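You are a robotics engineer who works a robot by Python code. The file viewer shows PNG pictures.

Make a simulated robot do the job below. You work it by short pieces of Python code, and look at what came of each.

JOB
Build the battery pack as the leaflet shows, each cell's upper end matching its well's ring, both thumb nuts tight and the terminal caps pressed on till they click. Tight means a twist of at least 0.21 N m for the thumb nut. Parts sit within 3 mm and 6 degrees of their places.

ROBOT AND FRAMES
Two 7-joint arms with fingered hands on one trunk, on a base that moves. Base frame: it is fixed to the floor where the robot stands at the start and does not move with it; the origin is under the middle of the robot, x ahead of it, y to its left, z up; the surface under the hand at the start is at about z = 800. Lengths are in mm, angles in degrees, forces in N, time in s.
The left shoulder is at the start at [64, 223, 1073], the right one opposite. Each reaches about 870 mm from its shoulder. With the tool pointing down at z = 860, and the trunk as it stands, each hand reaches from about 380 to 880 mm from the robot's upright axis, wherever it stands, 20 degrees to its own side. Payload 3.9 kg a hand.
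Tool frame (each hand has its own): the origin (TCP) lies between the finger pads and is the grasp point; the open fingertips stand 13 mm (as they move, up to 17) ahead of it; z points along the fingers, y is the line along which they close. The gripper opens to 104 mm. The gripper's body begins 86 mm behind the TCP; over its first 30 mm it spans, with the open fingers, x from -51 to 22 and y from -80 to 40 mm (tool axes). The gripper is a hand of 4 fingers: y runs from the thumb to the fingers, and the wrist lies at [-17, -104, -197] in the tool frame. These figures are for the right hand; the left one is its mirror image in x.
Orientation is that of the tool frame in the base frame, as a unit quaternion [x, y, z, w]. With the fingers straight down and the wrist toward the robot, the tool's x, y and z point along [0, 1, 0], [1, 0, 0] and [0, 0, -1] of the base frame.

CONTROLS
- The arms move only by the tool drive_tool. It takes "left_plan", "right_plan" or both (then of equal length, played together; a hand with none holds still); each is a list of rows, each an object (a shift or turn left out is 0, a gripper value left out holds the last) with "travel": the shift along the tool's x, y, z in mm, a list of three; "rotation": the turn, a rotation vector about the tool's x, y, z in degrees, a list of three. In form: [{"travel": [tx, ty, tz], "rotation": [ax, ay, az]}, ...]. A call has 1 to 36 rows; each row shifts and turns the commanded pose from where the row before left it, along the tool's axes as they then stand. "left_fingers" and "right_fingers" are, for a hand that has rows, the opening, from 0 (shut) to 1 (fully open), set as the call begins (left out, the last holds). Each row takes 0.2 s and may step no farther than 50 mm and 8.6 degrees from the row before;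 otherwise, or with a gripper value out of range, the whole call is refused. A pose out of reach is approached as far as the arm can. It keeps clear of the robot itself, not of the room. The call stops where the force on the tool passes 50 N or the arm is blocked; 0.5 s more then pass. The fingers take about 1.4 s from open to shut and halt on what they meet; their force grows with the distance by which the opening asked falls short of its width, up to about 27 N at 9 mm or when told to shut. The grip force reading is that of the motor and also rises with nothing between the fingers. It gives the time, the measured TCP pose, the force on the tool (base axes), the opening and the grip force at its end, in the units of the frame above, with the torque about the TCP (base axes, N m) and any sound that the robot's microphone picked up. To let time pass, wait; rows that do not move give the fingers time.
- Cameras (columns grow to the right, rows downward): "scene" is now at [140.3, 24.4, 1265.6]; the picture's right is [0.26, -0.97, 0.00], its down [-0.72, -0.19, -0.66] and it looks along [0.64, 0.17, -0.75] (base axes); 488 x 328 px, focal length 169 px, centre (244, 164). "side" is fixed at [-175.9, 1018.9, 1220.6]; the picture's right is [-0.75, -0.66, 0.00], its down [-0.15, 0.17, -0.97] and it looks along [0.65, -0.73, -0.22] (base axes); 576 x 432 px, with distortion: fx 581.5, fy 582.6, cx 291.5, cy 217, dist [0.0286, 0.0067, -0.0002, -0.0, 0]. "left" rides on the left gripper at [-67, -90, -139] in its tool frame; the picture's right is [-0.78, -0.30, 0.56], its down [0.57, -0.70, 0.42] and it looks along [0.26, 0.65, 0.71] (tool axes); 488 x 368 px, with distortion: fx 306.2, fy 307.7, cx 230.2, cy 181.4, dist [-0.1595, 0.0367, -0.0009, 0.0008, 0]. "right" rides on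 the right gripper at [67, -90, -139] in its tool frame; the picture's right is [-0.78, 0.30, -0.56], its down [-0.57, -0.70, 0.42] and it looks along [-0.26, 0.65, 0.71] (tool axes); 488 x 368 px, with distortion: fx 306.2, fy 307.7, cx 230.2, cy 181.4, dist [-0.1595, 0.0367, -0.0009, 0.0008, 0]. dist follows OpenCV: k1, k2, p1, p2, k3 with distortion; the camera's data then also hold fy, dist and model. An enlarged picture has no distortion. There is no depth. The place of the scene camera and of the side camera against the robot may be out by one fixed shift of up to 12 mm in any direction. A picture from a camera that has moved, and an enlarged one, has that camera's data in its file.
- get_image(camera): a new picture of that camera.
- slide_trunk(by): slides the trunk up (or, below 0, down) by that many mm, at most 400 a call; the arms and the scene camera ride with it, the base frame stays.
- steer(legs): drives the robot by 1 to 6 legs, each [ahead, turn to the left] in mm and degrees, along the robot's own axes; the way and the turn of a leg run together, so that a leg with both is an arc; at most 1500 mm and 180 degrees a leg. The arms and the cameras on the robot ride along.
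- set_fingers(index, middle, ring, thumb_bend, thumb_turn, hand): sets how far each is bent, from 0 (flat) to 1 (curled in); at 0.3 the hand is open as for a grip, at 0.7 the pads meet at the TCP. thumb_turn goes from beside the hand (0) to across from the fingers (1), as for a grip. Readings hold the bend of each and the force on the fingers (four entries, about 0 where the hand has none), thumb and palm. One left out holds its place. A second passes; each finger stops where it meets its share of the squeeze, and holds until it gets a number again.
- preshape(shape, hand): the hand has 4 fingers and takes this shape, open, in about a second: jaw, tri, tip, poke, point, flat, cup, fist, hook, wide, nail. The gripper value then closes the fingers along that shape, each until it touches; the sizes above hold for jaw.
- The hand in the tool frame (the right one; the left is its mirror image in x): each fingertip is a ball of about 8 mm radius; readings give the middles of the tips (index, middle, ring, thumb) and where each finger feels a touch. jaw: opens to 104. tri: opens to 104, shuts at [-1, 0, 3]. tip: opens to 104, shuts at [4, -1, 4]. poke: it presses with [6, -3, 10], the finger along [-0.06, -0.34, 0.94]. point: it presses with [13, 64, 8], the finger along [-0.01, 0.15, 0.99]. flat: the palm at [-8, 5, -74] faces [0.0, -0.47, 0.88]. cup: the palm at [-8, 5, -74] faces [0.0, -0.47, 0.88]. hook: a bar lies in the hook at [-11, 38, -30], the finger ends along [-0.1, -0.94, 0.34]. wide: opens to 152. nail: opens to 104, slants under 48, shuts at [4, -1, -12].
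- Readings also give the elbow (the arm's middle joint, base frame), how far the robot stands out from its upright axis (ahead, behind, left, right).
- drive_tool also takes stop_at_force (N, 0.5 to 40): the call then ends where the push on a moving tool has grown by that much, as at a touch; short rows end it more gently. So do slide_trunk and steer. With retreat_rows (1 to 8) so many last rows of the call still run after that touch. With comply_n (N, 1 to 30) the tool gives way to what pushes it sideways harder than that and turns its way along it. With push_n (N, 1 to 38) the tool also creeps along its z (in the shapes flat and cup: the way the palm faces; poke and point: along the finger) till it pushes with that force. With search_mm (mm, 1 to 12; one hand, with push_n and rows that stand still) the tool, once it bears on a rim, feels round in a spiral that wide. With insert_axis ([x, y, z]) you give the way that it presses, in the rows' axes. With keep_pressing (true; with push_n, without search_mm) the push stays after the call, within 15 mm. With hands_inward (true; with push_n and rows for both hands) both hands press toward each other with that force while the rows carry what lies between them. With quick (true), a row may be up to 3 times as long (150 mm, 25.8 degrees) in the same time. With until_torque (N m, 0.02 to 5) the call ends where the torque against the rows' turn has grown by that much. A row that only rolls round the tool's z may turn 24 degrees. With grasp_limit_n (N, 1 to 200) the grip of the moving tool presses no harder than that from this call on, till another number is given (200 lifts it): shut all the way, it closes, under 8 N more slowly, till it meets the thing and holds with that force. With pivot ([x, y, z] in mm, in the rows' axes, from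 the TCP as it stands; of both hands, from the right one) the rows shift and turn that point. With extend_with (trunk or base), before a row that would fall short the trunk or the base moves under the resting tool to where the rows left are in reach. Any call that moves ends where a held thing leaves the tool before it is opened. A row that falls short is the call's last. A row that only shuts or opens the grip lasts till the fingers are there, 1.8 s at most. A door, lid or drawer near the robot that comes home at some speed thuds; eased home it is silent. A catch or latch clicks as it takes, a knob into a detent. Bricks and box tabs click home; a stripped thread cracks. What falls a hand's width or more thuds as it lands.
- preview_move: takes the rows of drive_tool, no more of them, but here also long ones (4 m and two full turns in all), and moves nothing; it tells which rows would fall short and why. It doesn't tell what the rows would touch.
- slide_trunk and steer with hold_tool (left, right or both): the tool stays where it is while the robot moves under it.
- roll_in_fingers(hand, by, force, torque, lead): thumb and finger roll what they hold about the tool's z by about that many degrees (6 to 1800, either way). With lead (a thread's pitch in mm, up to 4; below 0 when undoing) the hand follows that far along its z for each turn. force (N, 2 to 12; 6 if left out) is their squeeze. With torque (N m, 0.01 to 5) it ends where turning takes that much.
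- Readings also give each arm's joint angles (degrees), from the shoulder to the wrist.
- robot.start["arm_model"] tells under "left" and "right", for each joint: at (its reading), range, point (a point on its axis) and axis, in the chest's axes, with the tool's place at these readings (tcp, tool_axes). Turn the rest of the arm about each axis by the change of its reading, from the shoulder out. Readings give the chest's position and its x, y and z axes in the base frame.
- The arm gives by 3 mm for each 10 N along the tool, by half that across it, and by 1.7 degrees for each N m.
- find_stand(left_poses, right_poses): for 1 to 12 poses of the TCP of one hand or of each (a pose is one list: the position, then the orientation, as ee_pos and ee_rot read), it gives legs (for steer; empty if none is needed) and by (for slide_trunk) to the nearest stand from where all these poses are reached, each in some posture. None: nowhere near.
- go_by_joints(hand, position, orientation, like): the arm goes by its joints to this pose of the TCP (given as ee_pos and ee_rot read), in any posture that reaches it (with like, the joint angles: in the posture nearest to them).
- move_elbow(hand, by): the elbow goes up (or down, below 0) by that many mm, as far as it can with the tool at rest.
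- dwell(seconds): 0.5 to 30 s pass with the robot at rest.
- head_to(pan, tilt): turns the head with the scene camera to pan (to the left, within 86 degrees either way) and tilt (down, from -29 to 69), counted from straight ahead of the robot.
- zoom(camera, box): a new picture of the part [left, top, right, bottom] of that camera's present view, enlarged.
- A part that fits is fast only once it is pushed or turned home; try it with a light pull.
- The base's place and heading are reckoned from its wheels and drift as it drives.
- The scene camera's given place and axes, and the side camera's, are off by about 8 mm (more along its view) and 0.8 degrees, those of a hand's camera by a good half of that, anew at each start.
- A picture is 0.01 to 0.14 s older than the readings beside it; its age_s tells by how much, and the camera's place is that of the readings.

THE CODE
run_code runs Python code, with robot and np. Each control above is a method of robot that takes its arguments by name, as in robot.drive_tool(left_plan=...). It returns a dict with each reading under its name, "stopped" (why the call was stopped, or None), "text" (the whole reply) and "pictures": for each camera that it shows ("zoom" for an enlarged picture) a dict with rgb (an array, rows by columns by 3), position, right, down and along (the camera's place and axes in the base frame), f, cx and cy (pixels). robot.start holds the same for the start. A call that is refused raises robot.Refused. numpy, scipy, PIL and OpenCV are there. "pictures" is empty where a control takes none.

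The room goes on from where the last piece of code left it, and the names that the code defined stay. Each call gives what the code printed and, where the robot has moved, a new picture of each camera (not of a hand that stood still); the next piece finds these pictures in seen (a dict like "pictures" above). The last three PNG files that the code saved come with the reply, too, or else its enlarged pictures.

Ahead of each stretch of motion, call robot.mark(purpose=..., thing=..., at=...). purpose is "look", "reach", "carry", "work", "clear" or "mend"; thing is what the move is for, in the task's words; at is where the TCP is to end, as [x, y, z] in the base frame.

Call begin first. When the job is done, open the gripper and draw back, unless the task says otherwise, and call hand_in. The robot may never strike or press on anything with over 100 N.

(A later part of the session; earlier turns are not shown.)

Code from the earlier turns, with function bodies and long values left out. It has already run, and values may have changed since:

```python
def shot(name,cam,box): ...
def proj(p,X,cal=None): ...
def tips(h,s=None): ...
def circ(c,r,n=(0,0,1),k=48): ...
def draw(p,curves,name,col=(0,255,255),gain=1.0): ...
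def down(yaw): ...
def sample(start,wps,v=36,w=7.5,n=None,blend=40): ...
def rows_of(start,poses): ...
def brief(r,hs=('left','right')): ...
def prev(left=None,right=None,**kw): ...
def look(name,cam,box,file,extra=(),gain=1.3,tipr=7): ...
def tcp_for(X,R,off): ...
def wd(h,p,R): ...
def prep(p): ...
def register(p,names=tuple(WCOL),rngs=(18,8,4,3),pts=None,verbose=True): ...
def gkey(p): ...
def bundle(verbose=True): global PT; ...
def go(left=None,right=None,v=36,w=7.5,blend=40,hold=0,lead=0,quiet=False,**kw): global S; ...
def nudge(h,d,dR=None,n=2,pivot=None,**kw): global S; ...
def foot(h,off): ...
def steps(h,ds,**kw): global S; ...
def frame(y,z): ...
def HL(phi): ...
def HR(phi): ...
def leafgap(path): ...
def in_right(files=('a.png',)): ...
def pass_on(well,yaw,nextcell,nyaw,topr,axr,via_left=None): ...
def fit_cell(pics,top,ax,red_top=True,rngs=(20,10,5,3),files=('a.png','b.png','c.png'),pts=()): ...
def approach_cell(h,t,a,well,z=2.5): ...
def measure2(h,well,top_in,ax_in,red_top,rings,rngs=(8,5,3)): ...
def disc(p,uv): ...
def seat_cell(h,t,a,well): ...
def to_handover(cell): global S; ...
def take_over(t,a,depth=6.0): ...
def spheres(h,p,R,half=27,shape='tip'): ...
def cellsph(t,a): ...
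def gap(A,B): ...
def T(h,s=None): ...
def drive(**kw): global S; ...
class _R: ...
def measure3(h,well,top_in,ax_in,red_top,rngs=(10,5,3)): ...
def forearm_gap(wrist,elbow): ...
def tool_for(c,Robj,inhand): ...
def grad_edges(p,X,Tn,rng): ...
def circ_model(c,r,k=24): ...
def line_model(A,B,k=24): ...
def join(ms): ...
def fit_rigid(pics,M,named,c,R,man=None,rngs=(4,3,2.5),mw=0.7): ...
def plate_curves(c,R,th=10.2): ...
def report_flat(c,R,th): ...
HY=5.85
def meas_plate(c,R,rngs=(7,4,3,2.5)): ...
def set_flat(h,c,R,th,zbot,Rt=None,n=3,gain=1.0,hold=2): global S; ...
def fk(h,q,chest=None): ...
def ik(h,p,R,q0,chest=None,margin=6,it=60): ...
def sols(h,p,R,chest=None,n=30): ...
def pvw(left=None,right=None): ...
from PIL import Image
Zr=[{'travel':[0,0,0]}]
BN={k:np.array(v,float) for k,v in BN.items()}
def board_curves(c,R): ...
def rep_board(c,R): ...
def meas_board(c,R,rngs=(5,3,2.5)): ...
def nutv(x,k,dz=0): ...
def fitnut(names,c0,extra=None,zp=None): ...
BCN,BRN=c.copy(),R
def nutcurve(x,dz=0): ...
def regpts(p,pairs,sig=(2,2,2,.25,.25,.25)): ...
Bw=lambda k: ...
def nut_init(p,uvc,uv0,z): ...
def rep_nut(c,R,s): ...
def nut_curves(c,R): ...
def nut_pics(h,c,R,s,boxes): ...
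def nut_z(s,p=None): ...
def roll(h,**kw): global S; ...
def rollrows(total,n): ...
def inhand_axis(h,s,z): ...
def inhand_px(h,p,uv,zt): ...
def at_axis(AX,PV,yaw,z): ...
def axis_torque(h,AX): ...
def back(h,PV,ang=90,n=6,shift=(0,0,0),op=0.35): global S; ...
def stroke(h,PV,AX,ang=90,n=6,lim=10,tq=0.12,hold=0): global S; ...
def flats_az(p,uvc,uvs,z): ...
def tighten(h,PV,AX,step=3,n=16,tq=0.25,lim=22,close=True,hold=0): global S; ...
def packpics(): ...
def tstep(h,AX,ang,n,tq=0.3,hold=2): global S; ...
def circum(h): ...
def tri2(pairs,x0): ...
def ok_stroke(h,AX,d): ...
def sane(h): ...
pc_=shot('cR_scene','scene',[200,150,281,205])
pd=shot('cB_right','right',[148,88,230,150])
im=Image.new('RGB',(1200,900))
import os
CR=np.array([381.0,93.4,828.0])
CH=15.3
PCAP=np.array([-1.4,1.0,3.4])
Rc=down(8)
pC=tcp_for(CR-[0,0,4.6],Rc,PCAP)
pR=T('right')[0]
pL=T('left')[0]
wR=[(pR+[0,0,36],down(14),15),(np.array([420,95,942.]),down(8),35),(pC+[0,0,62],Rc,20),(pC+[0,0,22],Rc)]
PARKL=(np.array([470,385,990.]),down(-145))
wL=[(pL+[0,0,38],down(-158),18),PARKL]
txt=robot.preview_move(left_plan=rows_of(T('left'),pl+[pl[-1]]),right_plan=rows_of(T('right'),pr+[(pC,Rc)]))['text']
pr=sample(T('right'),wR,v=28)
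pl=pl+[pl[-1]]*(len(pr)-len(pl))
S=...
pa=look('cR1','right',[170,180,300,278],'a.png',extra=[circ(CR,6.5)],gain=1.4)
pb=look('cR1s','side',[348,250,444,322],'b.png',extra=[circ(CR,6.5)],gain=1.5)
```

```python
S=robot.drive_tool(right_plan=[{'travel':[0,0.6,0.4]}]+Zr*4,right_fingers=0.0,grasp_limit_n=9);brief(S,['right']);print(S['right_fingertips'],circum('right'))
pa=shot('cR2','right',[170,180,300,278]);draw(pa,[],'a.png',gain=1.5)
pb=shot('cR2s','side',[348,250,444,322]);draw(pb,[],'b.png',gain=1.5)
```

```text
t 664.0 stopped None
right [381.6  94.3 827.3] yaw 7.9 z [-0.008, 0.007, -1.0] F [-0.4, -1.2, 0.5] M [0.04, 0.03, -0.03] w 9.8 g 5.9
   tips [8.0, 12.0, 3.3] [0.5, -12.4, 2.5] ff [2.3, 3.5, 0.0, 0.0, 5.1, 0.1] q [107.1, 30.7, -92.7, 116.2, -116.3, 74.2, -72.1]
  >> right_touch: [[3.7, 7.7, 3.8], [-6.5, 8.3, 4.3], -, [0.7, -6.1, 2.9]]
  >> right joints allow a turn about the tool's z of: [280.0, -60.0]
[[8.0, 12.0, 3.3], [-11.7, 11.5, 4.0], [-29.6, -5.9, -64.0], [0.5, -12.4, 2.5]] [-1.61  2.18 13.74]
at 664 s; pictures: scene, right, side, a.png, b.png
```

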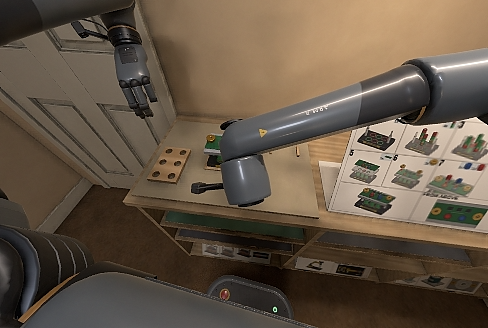

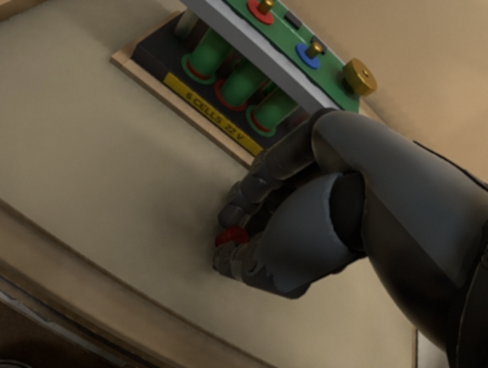

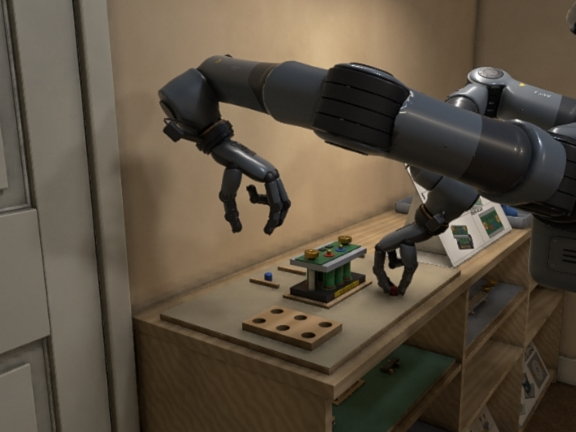

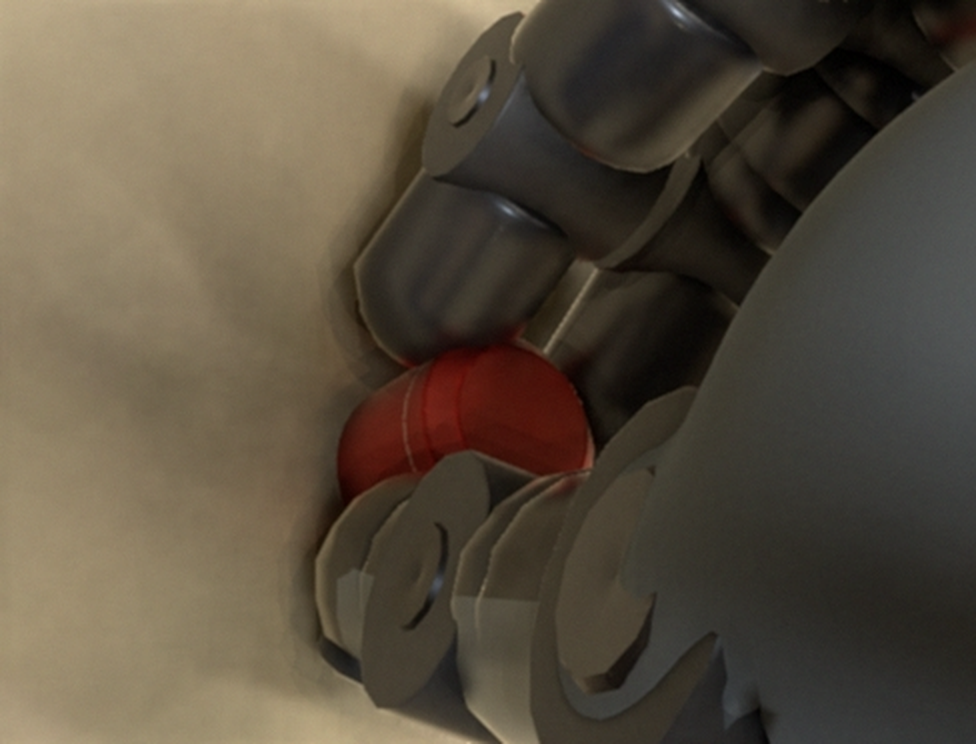

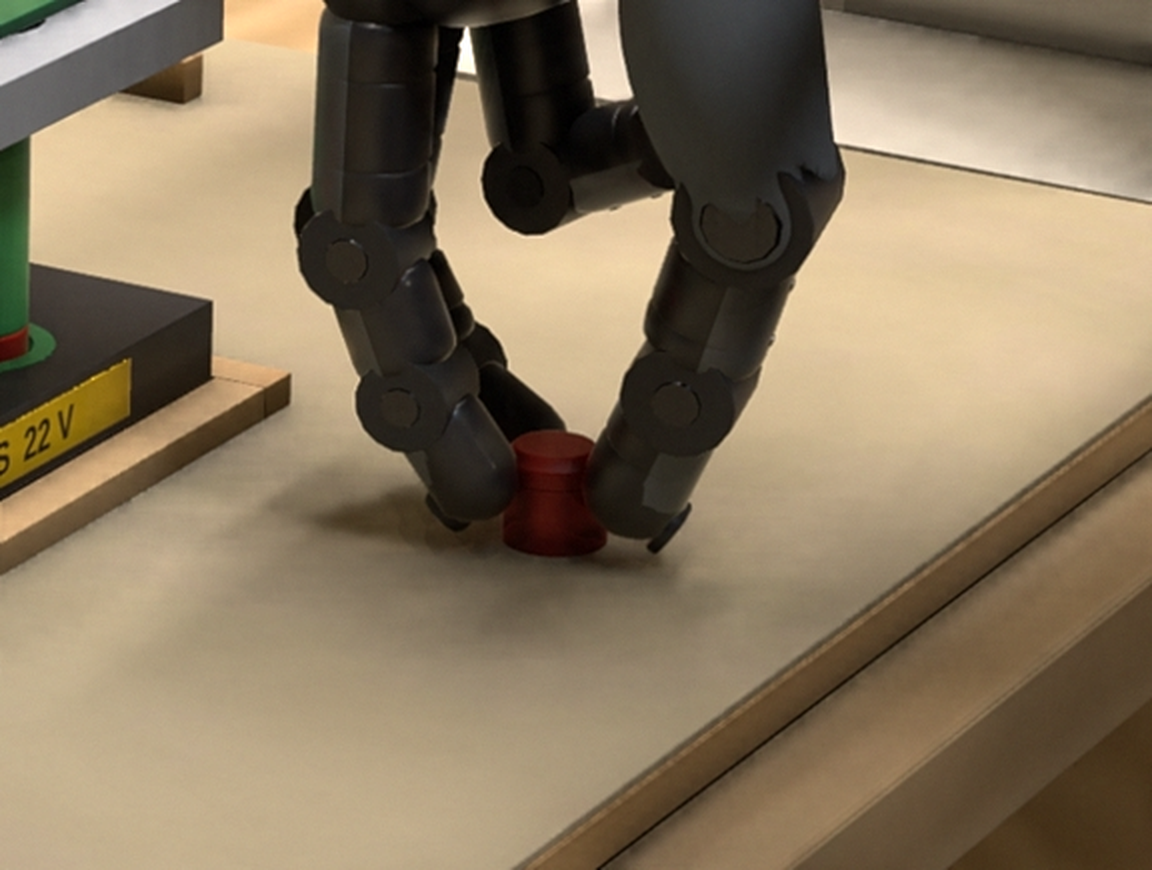

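```python
BC2=np.array([493.85,156.7,891.85]);BR2=down(HY-180-0.2)
Bw2=lambda k:BC2+BR2.apply(BN[k])
PT['TR']=Bw2('Tr');PT['TB']=Bw2('Tb');print(PT['TR'],PT['TB'])
inC=np.array([-1.4,2.0,-0.9])
p0,R0=T('right');Rs=down(10);pS=tcp_for(PT['TR']+[0,0,CH+6],Rs,inC)
w=[(p0+[0,0,80],R0,25),(np.array([420,130,946.]),down(9),35),(pS+[0,0,22],Rs,12),(pS,Rs)]
prev(right=w,v=28)
robot.mark(purpose='carry',thing='red cap',at=[float(x) for x in pS-[0,0,14]])
go(right=w,v=28,hold=2)
print(S['right_fingertips'],circum('right'))
def cap_pics(post,c,boxes):
    pics=[]
    for (cam,b),f in zip(boxes,('a.png','b.png','c.png')):
        p=shot('h_'+cam,cam,b)
        if cam=='scene': register(p,verbose=False)
        pics.append(p);draw(p,[c,PT[post]]+board_curves(BC2,BR2)[:1],f,gain=1.6)
    return pics
BXC=(('side',[282,212,378,284]),('scene',[192,118,273,180]),('right',[130,170,310,306]))
p0,R0=T('right');c=p0+R0.apply(inC);print(c-PT['TR']-[0,0,CH])
pics=cap_pics('TR',c,BXC)
```

```text
[478.95 176.33 902.35] [483.08 134.53 902.35]
every row is in reach
right fingertips at the last pose, as now bent (base frame): [[487.0, 189.0, 920.0], [491.0, 170.0, 919.0], [476.0, 148.0, 987.0], [464.0, 177.0, 920.0]]
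t 666.7 stopped None
right [477.3 178.3 924. ] yaw 10.0 z [0.003, 0.0, -1.0] F [-0.7, 0.3, -0.1] M [0.01, -0.01, -0.02] w 10.8 g 7.2
   tips [8.3, 12.2, 3.8] [0.6, -13.1, 2.4] ff [2.9, 4.4, 0.0, 0.0, 6.1, 0.0] q [111.8, 24.2, -85.7, 87.8, -103.7, 72.0, -97.8]
  >> right_touch: [[4.6, 8.7, 4.0], [-7.4, 8.3, 4.1], -, [-1.0, -6.0, 2.9]]
  >> right joints allow a turn about the tool's z of: [60.0, -50.0]
   err right [0.57 0.94 1.25] [ 0.01 -0.16 -0.02]
[[8.3, 12.2, 3.8], [-11.7, 11.5, 4.0], [-30.1, -3.6, -63.4], [0.6, -13.1, 2.4]] [-1.35  1.89 14.12]
[0.56 0.94 7.26]
at 667 s; pictures: scene, right, side, a.png, b.png, c.png
```

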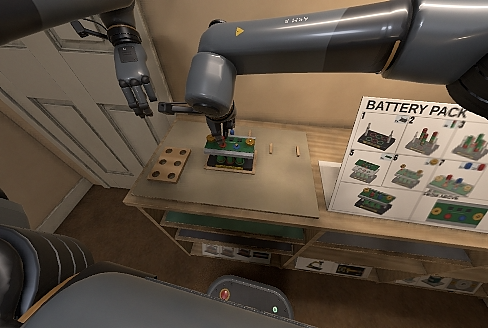

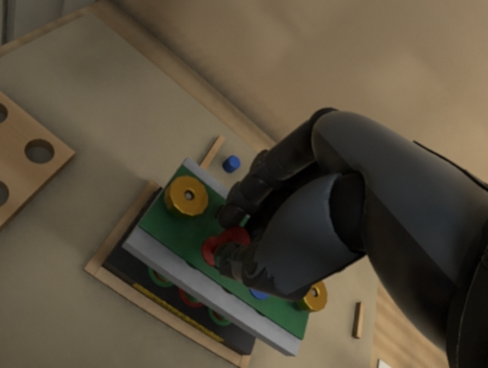

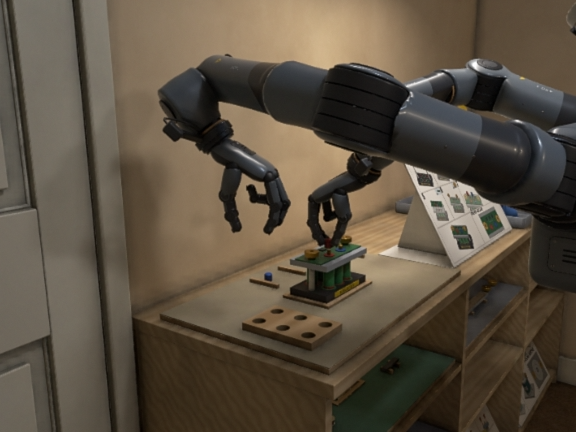

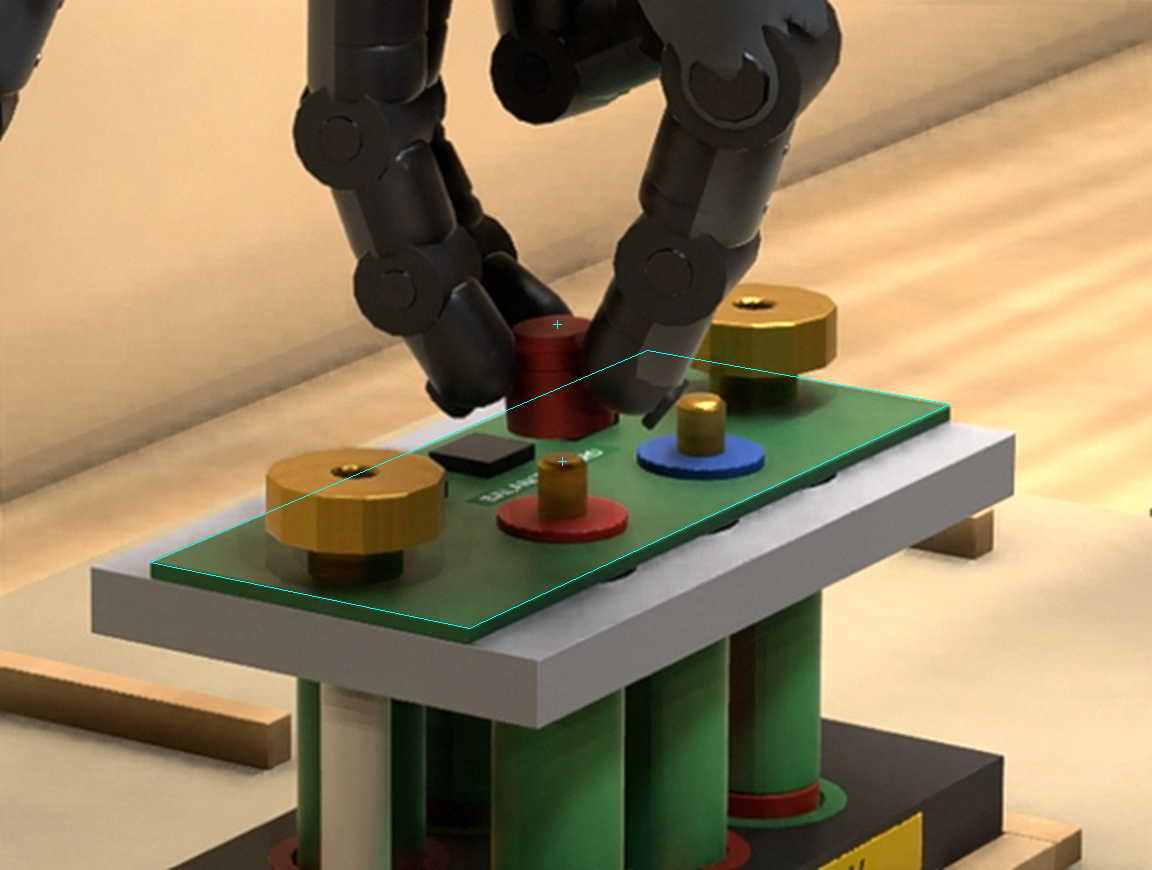

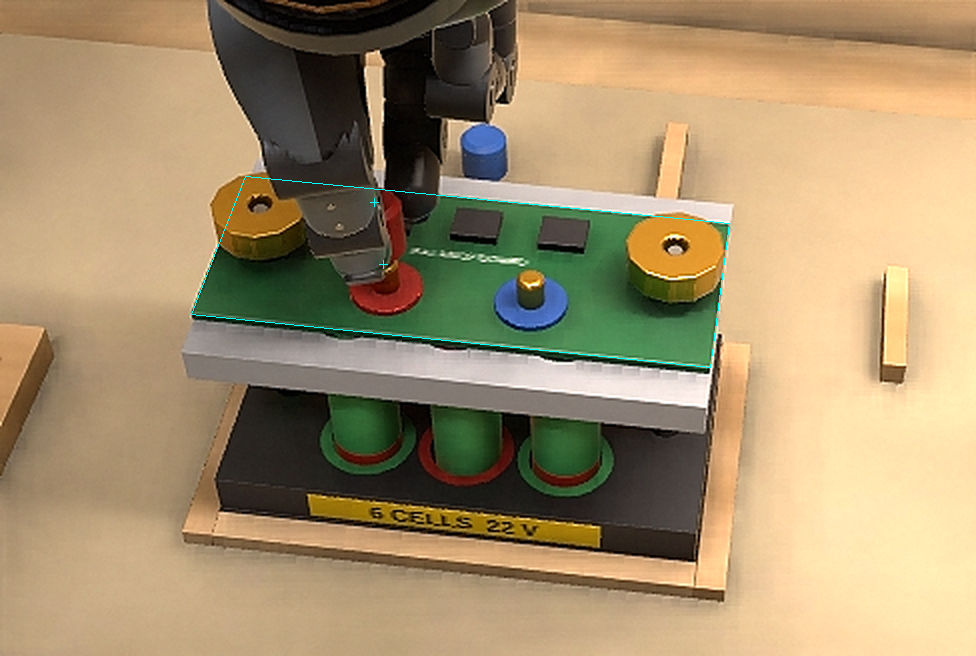

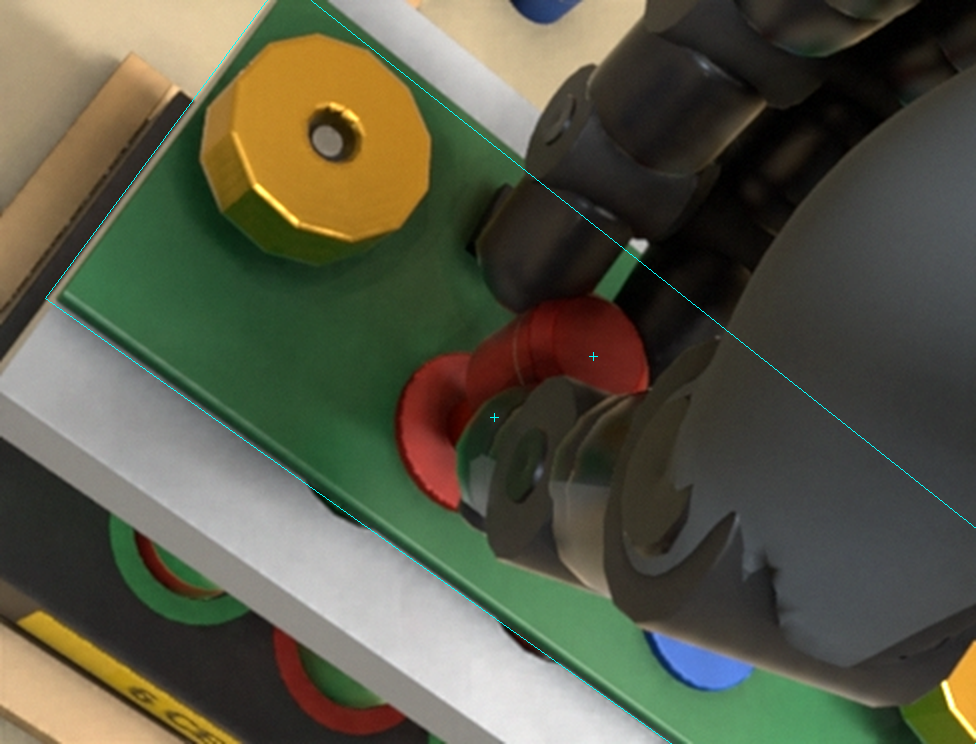

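```python
print(T('right'))
print(inC, PT, CH, PCAP)
print([k for k in S.keys()])
```

```text
(array([477.3, 178.3, 924. ]), Rotation.from_matrix(array([[-0.17,  0.98,  0.  ],
                            [ 0.98,  0.17,  0.  ],
                            [-0.  ,  0.  , -1.  ]])))
[-1.4  2.  -0.9] {'Bfl': array([628.6 , 164.38, 823.57]), 'Bfr': array([633.86,  16.73, 823.82]), 'BhL': array([599.6 , 149.48, 824.07]), 'BhR': array([604.11,  29.31, 823.89]), 'Bnl': array([569.32, 161.88, 823.67]), 'Bnr': array([575.03,  14.93, 823.73]), 'Cfl': array([471.84, 375.76, 882.46]), 'Cfr': array([477.01, 326.05, 882.41]), 'Cml': array([422.25, 370.82, 882.51]), 'Cmr': array([427.26, 321.04, 882.36]), 'Cnl': array([372.4 , 365.65, 882.5 ]), 'Cnr': array([377.53, 316.03, 882.44]), 'Hfl': array([527.95, 234.56, 832.02]), 'Hfr': array([543.49,  87.6 , 832.07]), 'Hnl': array([445.45, 225.91, 832.  ]), 'Hnr': array([460.72,  78.92, 831.86]), 'N1': array([383.82, 275.37, 828.2 ]), 'N2': array([611.69, -14.17, 828.19]), 'P1': array([500.72,  -0.87, 822.96]), 'P2': array([498.24, -31.91, 823.02]), 'P3': array([495.8 , -62.67, 823.03]), 'P4': array([462.9 ,   2.01, 822.98]), 'P5': array([460.47, -28.91, 822.98]), 'P6': array([457.95, -59.82, 822.96]), 'Pfl': array([526.76,  39.86, 822.78]), 'Pfr': array([ 515.07, -107.26,  822.83]), 'PhL': array([484.17,  29.47, 823.05]), 'PhR': array([474.74, -90.28, 822.94]), 'Pnl': array([443.42,  46.7 , 822.97]), 'Pnr': array([ 431.83, -100.04,  822.94]), 'Rfl': array([488.74, 398.51, 826.25]), 'Rfr': array([498.58, 307.15, 826.27]), 'Rnl': array([350.72, 384.09, 826.18]), 'Rnr': array([359.95, 293.4 , 826.16]), 'SLs': array([488.46, 216.4 , 877.59]), 'SLt': array([488.49, 216.36, 905.64]), 'SRs': array([500.58,  97.07, 877.64]), 'SRt': array([500.78,  97.02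, 905.68]), 'Tb': array([614.  , 110.94, 834.42]), 'Tr': array([615.48,  69.25, 834.44]), 'Wfl': array([510.16, 189.21, 832.25]), 'Wfm': array([513.21, 158.51, 832.22]), 'Wfr': array([516.62, 127.55, 832.19]), 'Wnl': array([472.35, 185.59, 832.28]), 'Wnm': array([475.45, 154.84, 832.22]), 'Wnr': array([478.64, 123.83, 832.25]), 'capB': array([626.08, 191.39, 827.63]), 'capR': array([381.16,  93.47, 827.77]), 'G1': array([514.07, 158.73, 911.5 ]), 'Tfl': array([509.99, 189.54, 888.06]), 'Tnm': array([475.96, 154.22, 888.1 ]), 'TR': array([478.95, 176.33, 902.35]), 'TB': array([483.08, 134.53, 902.35])} 15.3 [-1.4  1.   3.4]
['stopped', 'text', 't', 'left_ee_pos', 'left_ee_rot', 'left_force', 'left_mean force', 'left_ft_torque', 'left_gripper_width', 'left_gripper_force', 'left_shape', 'left_bend', 'left_finger forces', 'left_fingertips', 'left_joint angles', 'left_elbow', 'right_ee_pos', 'right_ee_rot', 'right_force', 'right_mean force', 'right_ft_torque', 'right_gripper_width', 'right_gripper_force', 'right_shape', 'right_bend', 'right_finger forces', 'right_fingertips', 'right_touch', 'right_joint angles', 'right_elbow', "right joints allow a turn about the tool's z of", 'trunk travel left (down, up)', 'robot x, y, heading', 'stands out', 'chest position', 'chest axes', 'head pan, tilt', 'pictures']
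at 667 s; pictures: none, as the robot has not moved
```

```python
p0,R0=T('right')
c=p0+R0.apply(inC)
print(c,BXC)
pics=cap_pics('TR',c,BXC)
print(S['text'])
```

```text
[479.51 177.27 924.91] (('side', [282, 212, 378, 284]), ('scene', [192, 118, 273, 180]), ('right', [130, 170, 310, 306]))
t: 666.7
left_ee_pos: [471.0, 386.0, 993.1]
left_ee_rot: [0.886, -0.464, 0.0, 0.001]
left_force: [0.2, 0.4, 0.8]
left_mean force: [0.04, 0.28, 0.19]
left_ft_torque: [0.02, 0.0, 0.0]
left_gripper_width: 34.3
left_gripper_force: 0.0
left_shape: tri
left_bend: [0.56, 0.56, 0.95, 0.57, 1.0]
left_finger forces: [0.0, 0.0, 0.0, 0.0, 0.1, 0.0]
left_fingertips: [[-9.4, 25.1, 3.8], [10.8, 25.6, 4.6], [30.3, -7.1, -53.7], [0.8, -26.9, 3.4]]
left_joint angles: [96.5, 87.2, -86.2, 85.7, 140.3, -115.5, -118.3]
left_elbow: [216.0, 462.6, 1183.5]
right_ee_pos: [477.3, 178.3, 924.0]
right_ee_rot: [0.643, 0.766, 0.001, 0.001]
right_force: [-0.7, 0.3, -0.1]
right_mean force: [0.1, 0.14, 0.43]
right_ft_torque: [0.01, -0.01, -0.02]
right_gripper_width: 10.8
right_gripper_force: 7.2
right_shape: tri
right_bend: [0.67, 0.67, 1.0, 0.66, 1.0]
right_finger forces: [2.9, 4.4, 0.0, 0.0, 6.1, 0.0]
right_fingertips: [[8.3, 12.2, 3.8], [-11.7, 11.5, 4.0], [-30.1, -3.6, -63.4], [0.6, -13.1, 2.4]]
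right_touch: [[4.6, 8.7, 4.0], [-7.4, 8.3, 4.1], -, [-1.0, -6.0, 2.9]]
right_joint angles: [111.8, 24.2, -85.7, 87.8, -103.7, 72.0, -97.8]
right_elbow: [359.9, -189.8, 1203.5]
right joints allow a turn about the tool's z of: [60.0, -50.0]
trunk travel left (down, up): [-523.0, 417.0]
robot x, y, heading: [-1.1, 1.6, 0.1]
stands out: [622.0, 235.0, 533.0, 283.0]
chest position: [-0.6, 0.1, 1069.0]
chest axes: [[1.0, 0.0, -0.0002], [0.0, 1.0, -0.0003], [0.0002, 0.0003, 1.0]]
head pan, tilt: [13.9, 49.9]
at 667 s; pictures: a.png, b.png, c.png
```

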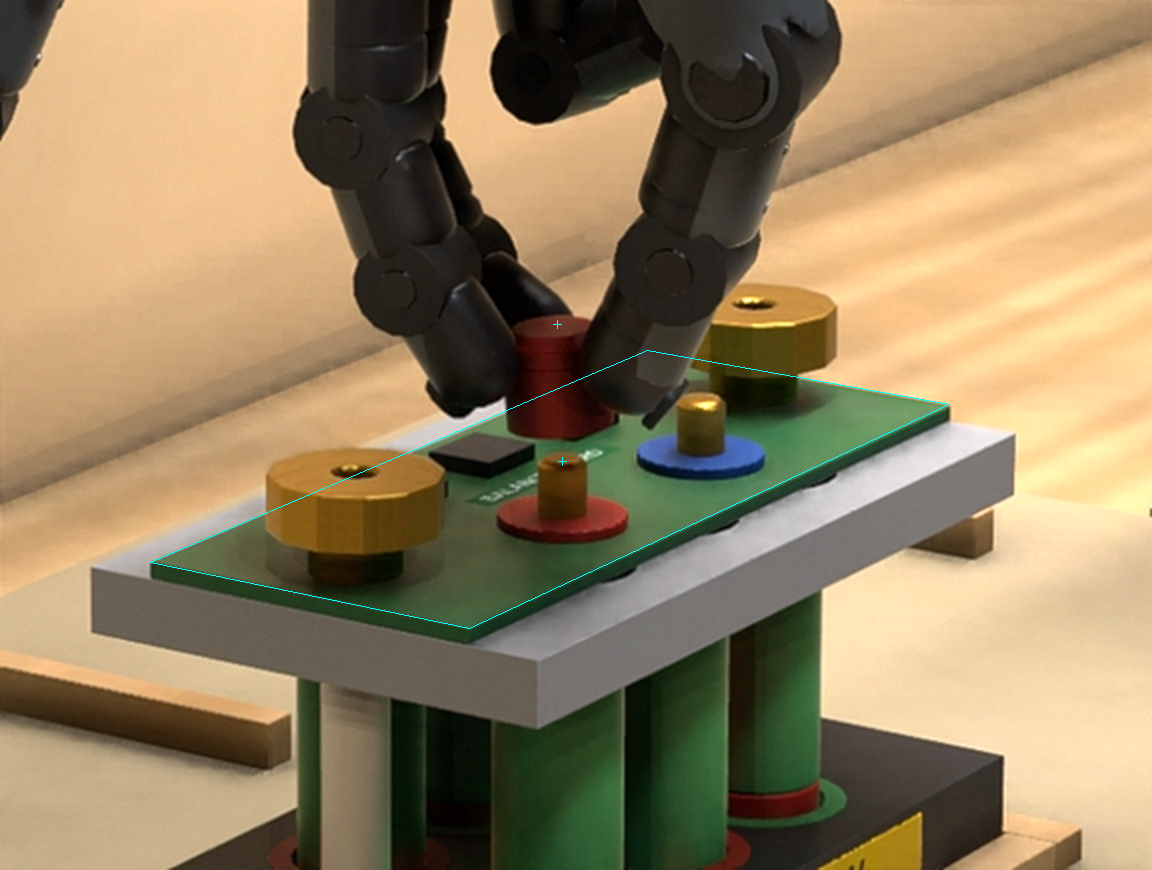

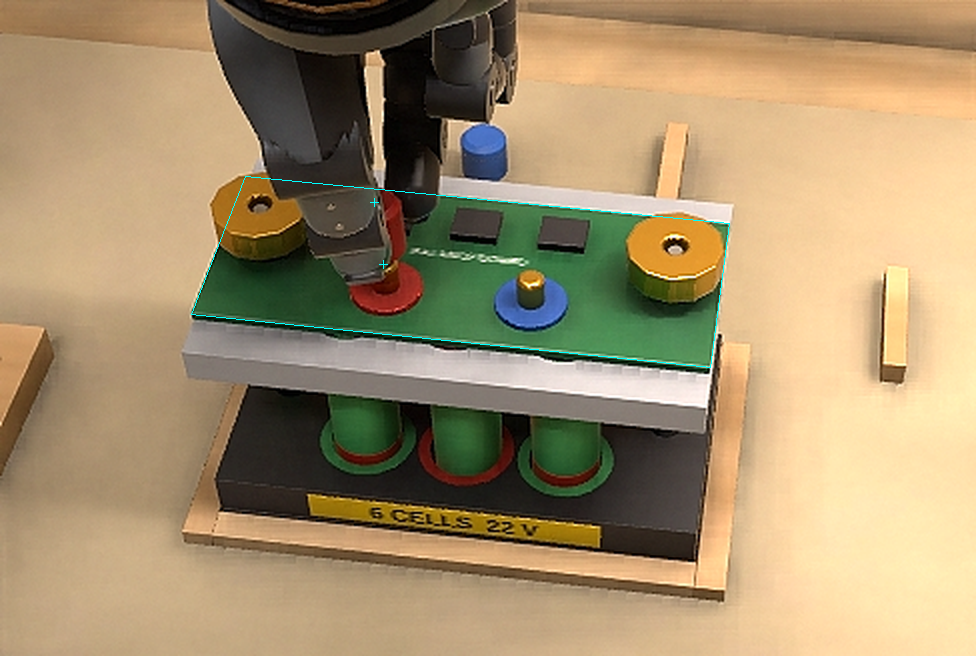

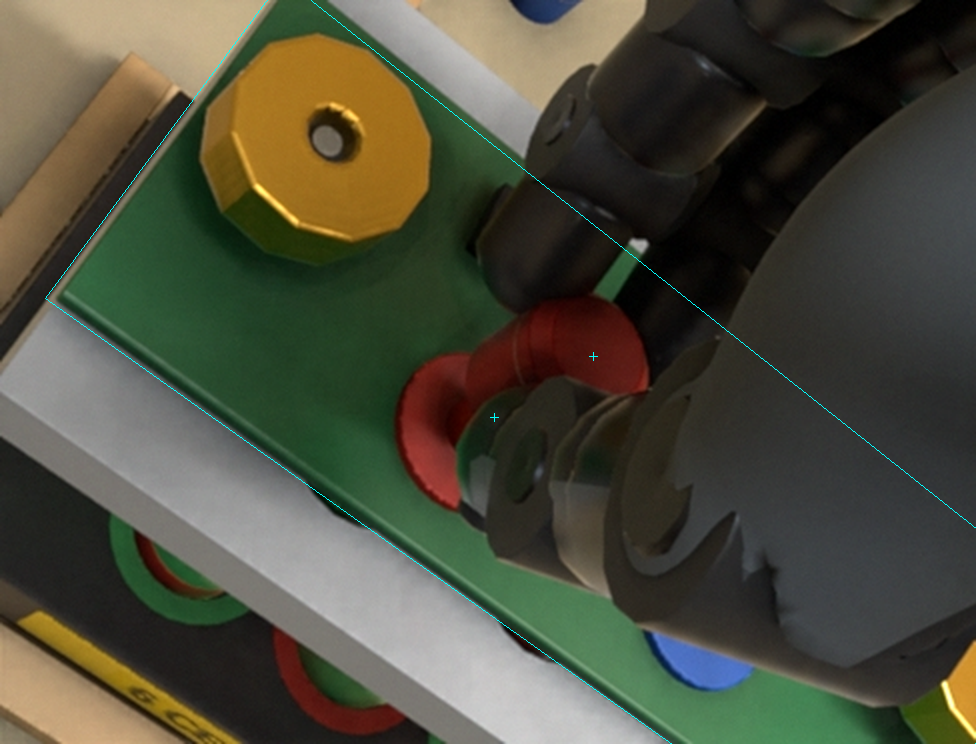

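```python
robot.mark(purpose='carry',thing='red terminal cap',at=[477.0,177.8,909.0])
ds=[np.array([-0.3,-0.5,-3.0]),np.array([0,0,-3.0])]+[np.array([0,0,-1.5])]*6
steps('right',ds,stop_at_force=2.5)
p0,R0=T('right');c=p0+R0.apply(inC);print(c, c[2]-CH)
pics=cap_pics('TR',c,BXC)
```

```text
t 668.6 stopped None
right [478.  178.  909.8] yaw 10.0 z [0.001, 0.002, -1.0] F [0.4, 0.2, 2.1] M [0.01, 0.0, 0.02] w 11.7 g 6.5
   tips [7.9, 12.3, 2.9] [0.6, -13.1, 2.4] ff [2.6, 4.4, 0.0, 0.1, 5.4, 0.0] q [110.9, 23.6, -86.8, 88.2, -105.0, 71.1, -96.5]
  >> right_touch: [[3.6, 7.7, 3.5], [-6.9, 7.6, 3.3], -, [0.6, -7.4, 2.3]]
  >> right joints allow a turn about the tool's z of: [70.0, -50.0]
[480.21 176.97 910.7 ] 895.4012615401227
at 669 s; pictures: scene, right, side, a.png, b.png, c.png
```

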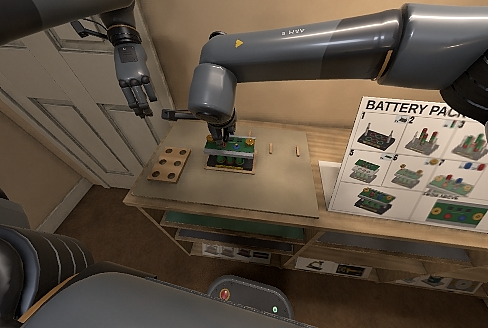

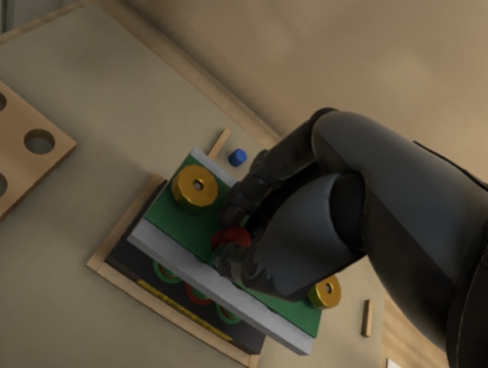

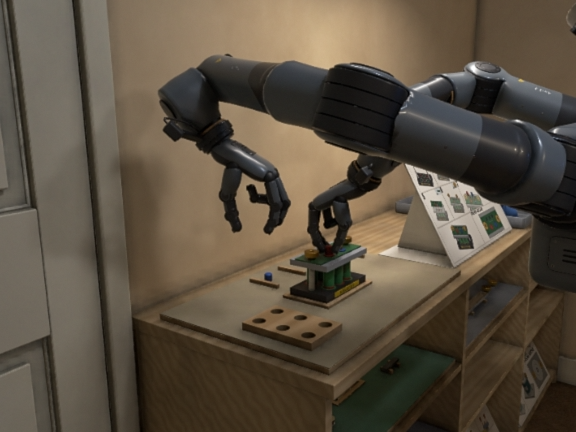

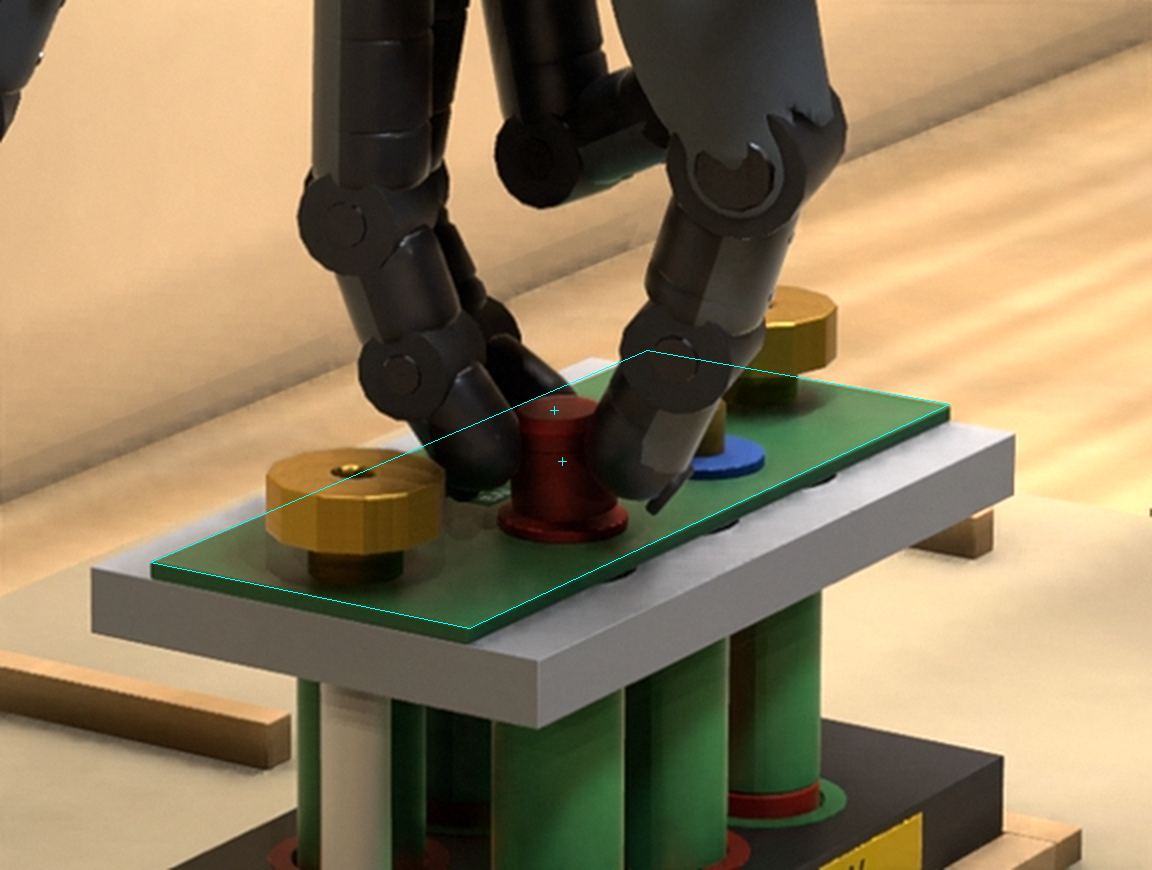

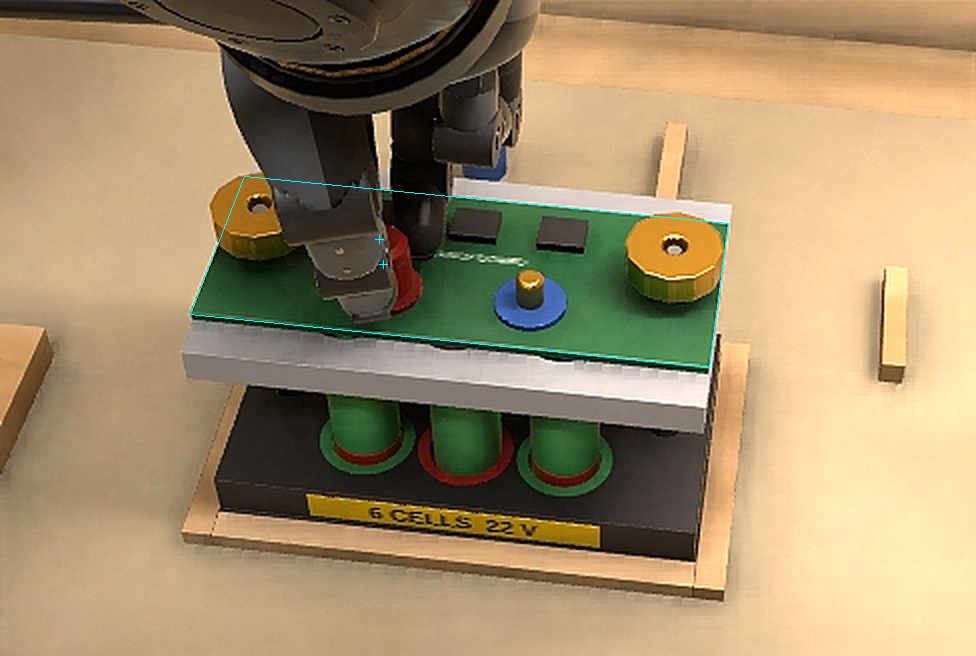

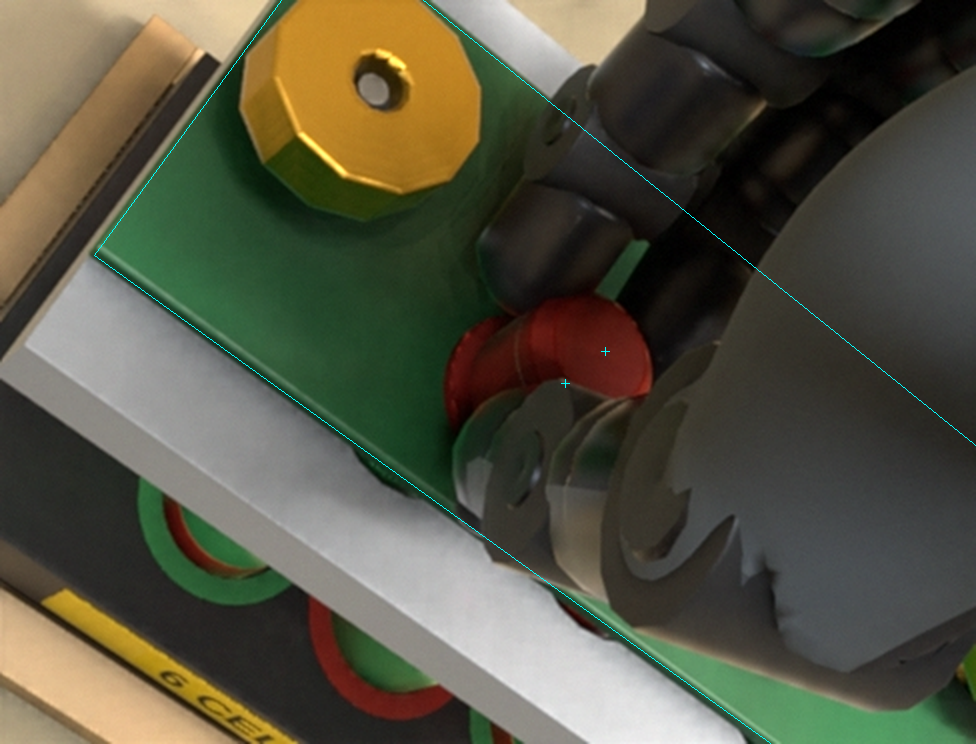

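```python
robot.mark(purpose='work',thing='red terminal cap',at=[478.0,178.0,908.3])
Z0=np.zeros(3)
ds=[Z0]*6+[np.array([0,0,-1.0])]*5+[Z0]*2
steps('right',ds,right_fingers=0.0,grasp_limit_n=22,stop_at_force=16)
p0,R0=T('right');c=p0+R0.apply(inC);print(c, c[2]-CH)
print(S['text'])
pics=cap_pics('TR',c,BXC)
```

```text
t 671.4 stopped None
right [477.6 178.8 907.1] yaw 10.0 z [0.007, 0.002, -1.0] F [-0.5, -0.7, 9.3] M [-0.06, -0.02, 0.01] w 9.8 g 22.1
   tips [7.6, 10.9, 2.7] [0.1, -11.1, 1.9] ff [10.2, 13.3, 0.1, 0.0, 20.0, 0.1] q [110.7, 23.5, -87.0, 88.3, -105.5, 70.9, -96.1]
  >> right_touch: [[4.8, 7.9, 2.2], [-7.9, 8.2, 4.3], -, [-1.6, -6.0, 2.3]]
  >> right joints allow a turn about the tool's z of: [70.0, -50.0]
[479.81 177.77 908.01] 892.7131981228093
t: 671.4
left_ee_pos: [470.2, 385.7, 992.4]
left_ee_rot: [0.886, -0.464, 0.0, 0.0]
left_force: [0.6, 0.2, -0.6]
left_mean force: [-0.01, -0.3, -0.05]
left_ft_torque: [0.02, -0.02, 0.0]
left_gripper_width: 34.3
left_gripper_force: 0.0
left_shape: tri
left_bend: [0.56, 0.56, 0.95, 0.57, 1.0]
left_finger forces: [0.0, 0.0, 0.0, 0.1, 0.0, 0.0]
left_fingertips: [[-9.4, 25.1, 3.8], [10.8, 25.6, 4.6], [30.3, -7.1, -53.7], [0.8, -26.9, 3.4]]
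left_joint angles: [96.5, 87.2, -86.2, 85.8, 140.2, -115.5, -118.3]
left_elbow: [216.0, 462.6, 1183.5]
right_ee_pos: [477.6, 178.8, 907.1]
right_ee_rot: [0.643, 0.766, 0.003, 0.002]
right_force: [-0.5, -0.7, 9.3]
right_mean force: [0.1, -0.99, 9.2]
right_ft_torque: [-0.06, -0.02, 0.01]
right_gripper_width: 9.8
right_gripper_force: 22.1
right_shape: tri
right_bend: [0.69, 0.68, 1.0, 0.66, 1.0]
right_finger forces: [10.2, 13.3, 0.1, 0.0, 20.0, 0.1]
right_fingertips: [[7.6, 10.9, 2.7], [-10.9, 10.9, 2.5], [-30.1, -3.6, -63.4], [0.1, -11.1, 1.9]]
right_touch: [[4.8, 7.9, 2.2], [-7.9, 8.2, 4.3], -, [-1.6, -6.0, 2.3]]
right_joint angles: [110.7, 23.5, -87.0, 88.3, -105.5, 70.9, -96.1]
right_elbow: [362.2, -187.6, 1197.6]
right joints allow a turn about the tool's z of: [70.0, -50.0]
trunk travel left (down, up): [-523.0, 417.0]
robot x, y, heading: [-1.1, 1.6, 0.1]
stands out: [621.0, 235.0, 532.0, 283.0]
chest position: [-1.4, 0.4, 1069.9]
chest axes: [[1.0, 0.0, 0.0007], [0.0, 1.0, 0.0003], [-0.0007, -0.0003, 1.0]]
head pan, tilt: [13.9, 49.9]
at 671 s; pictures: scene, side, a.png, b.png, c.png
```

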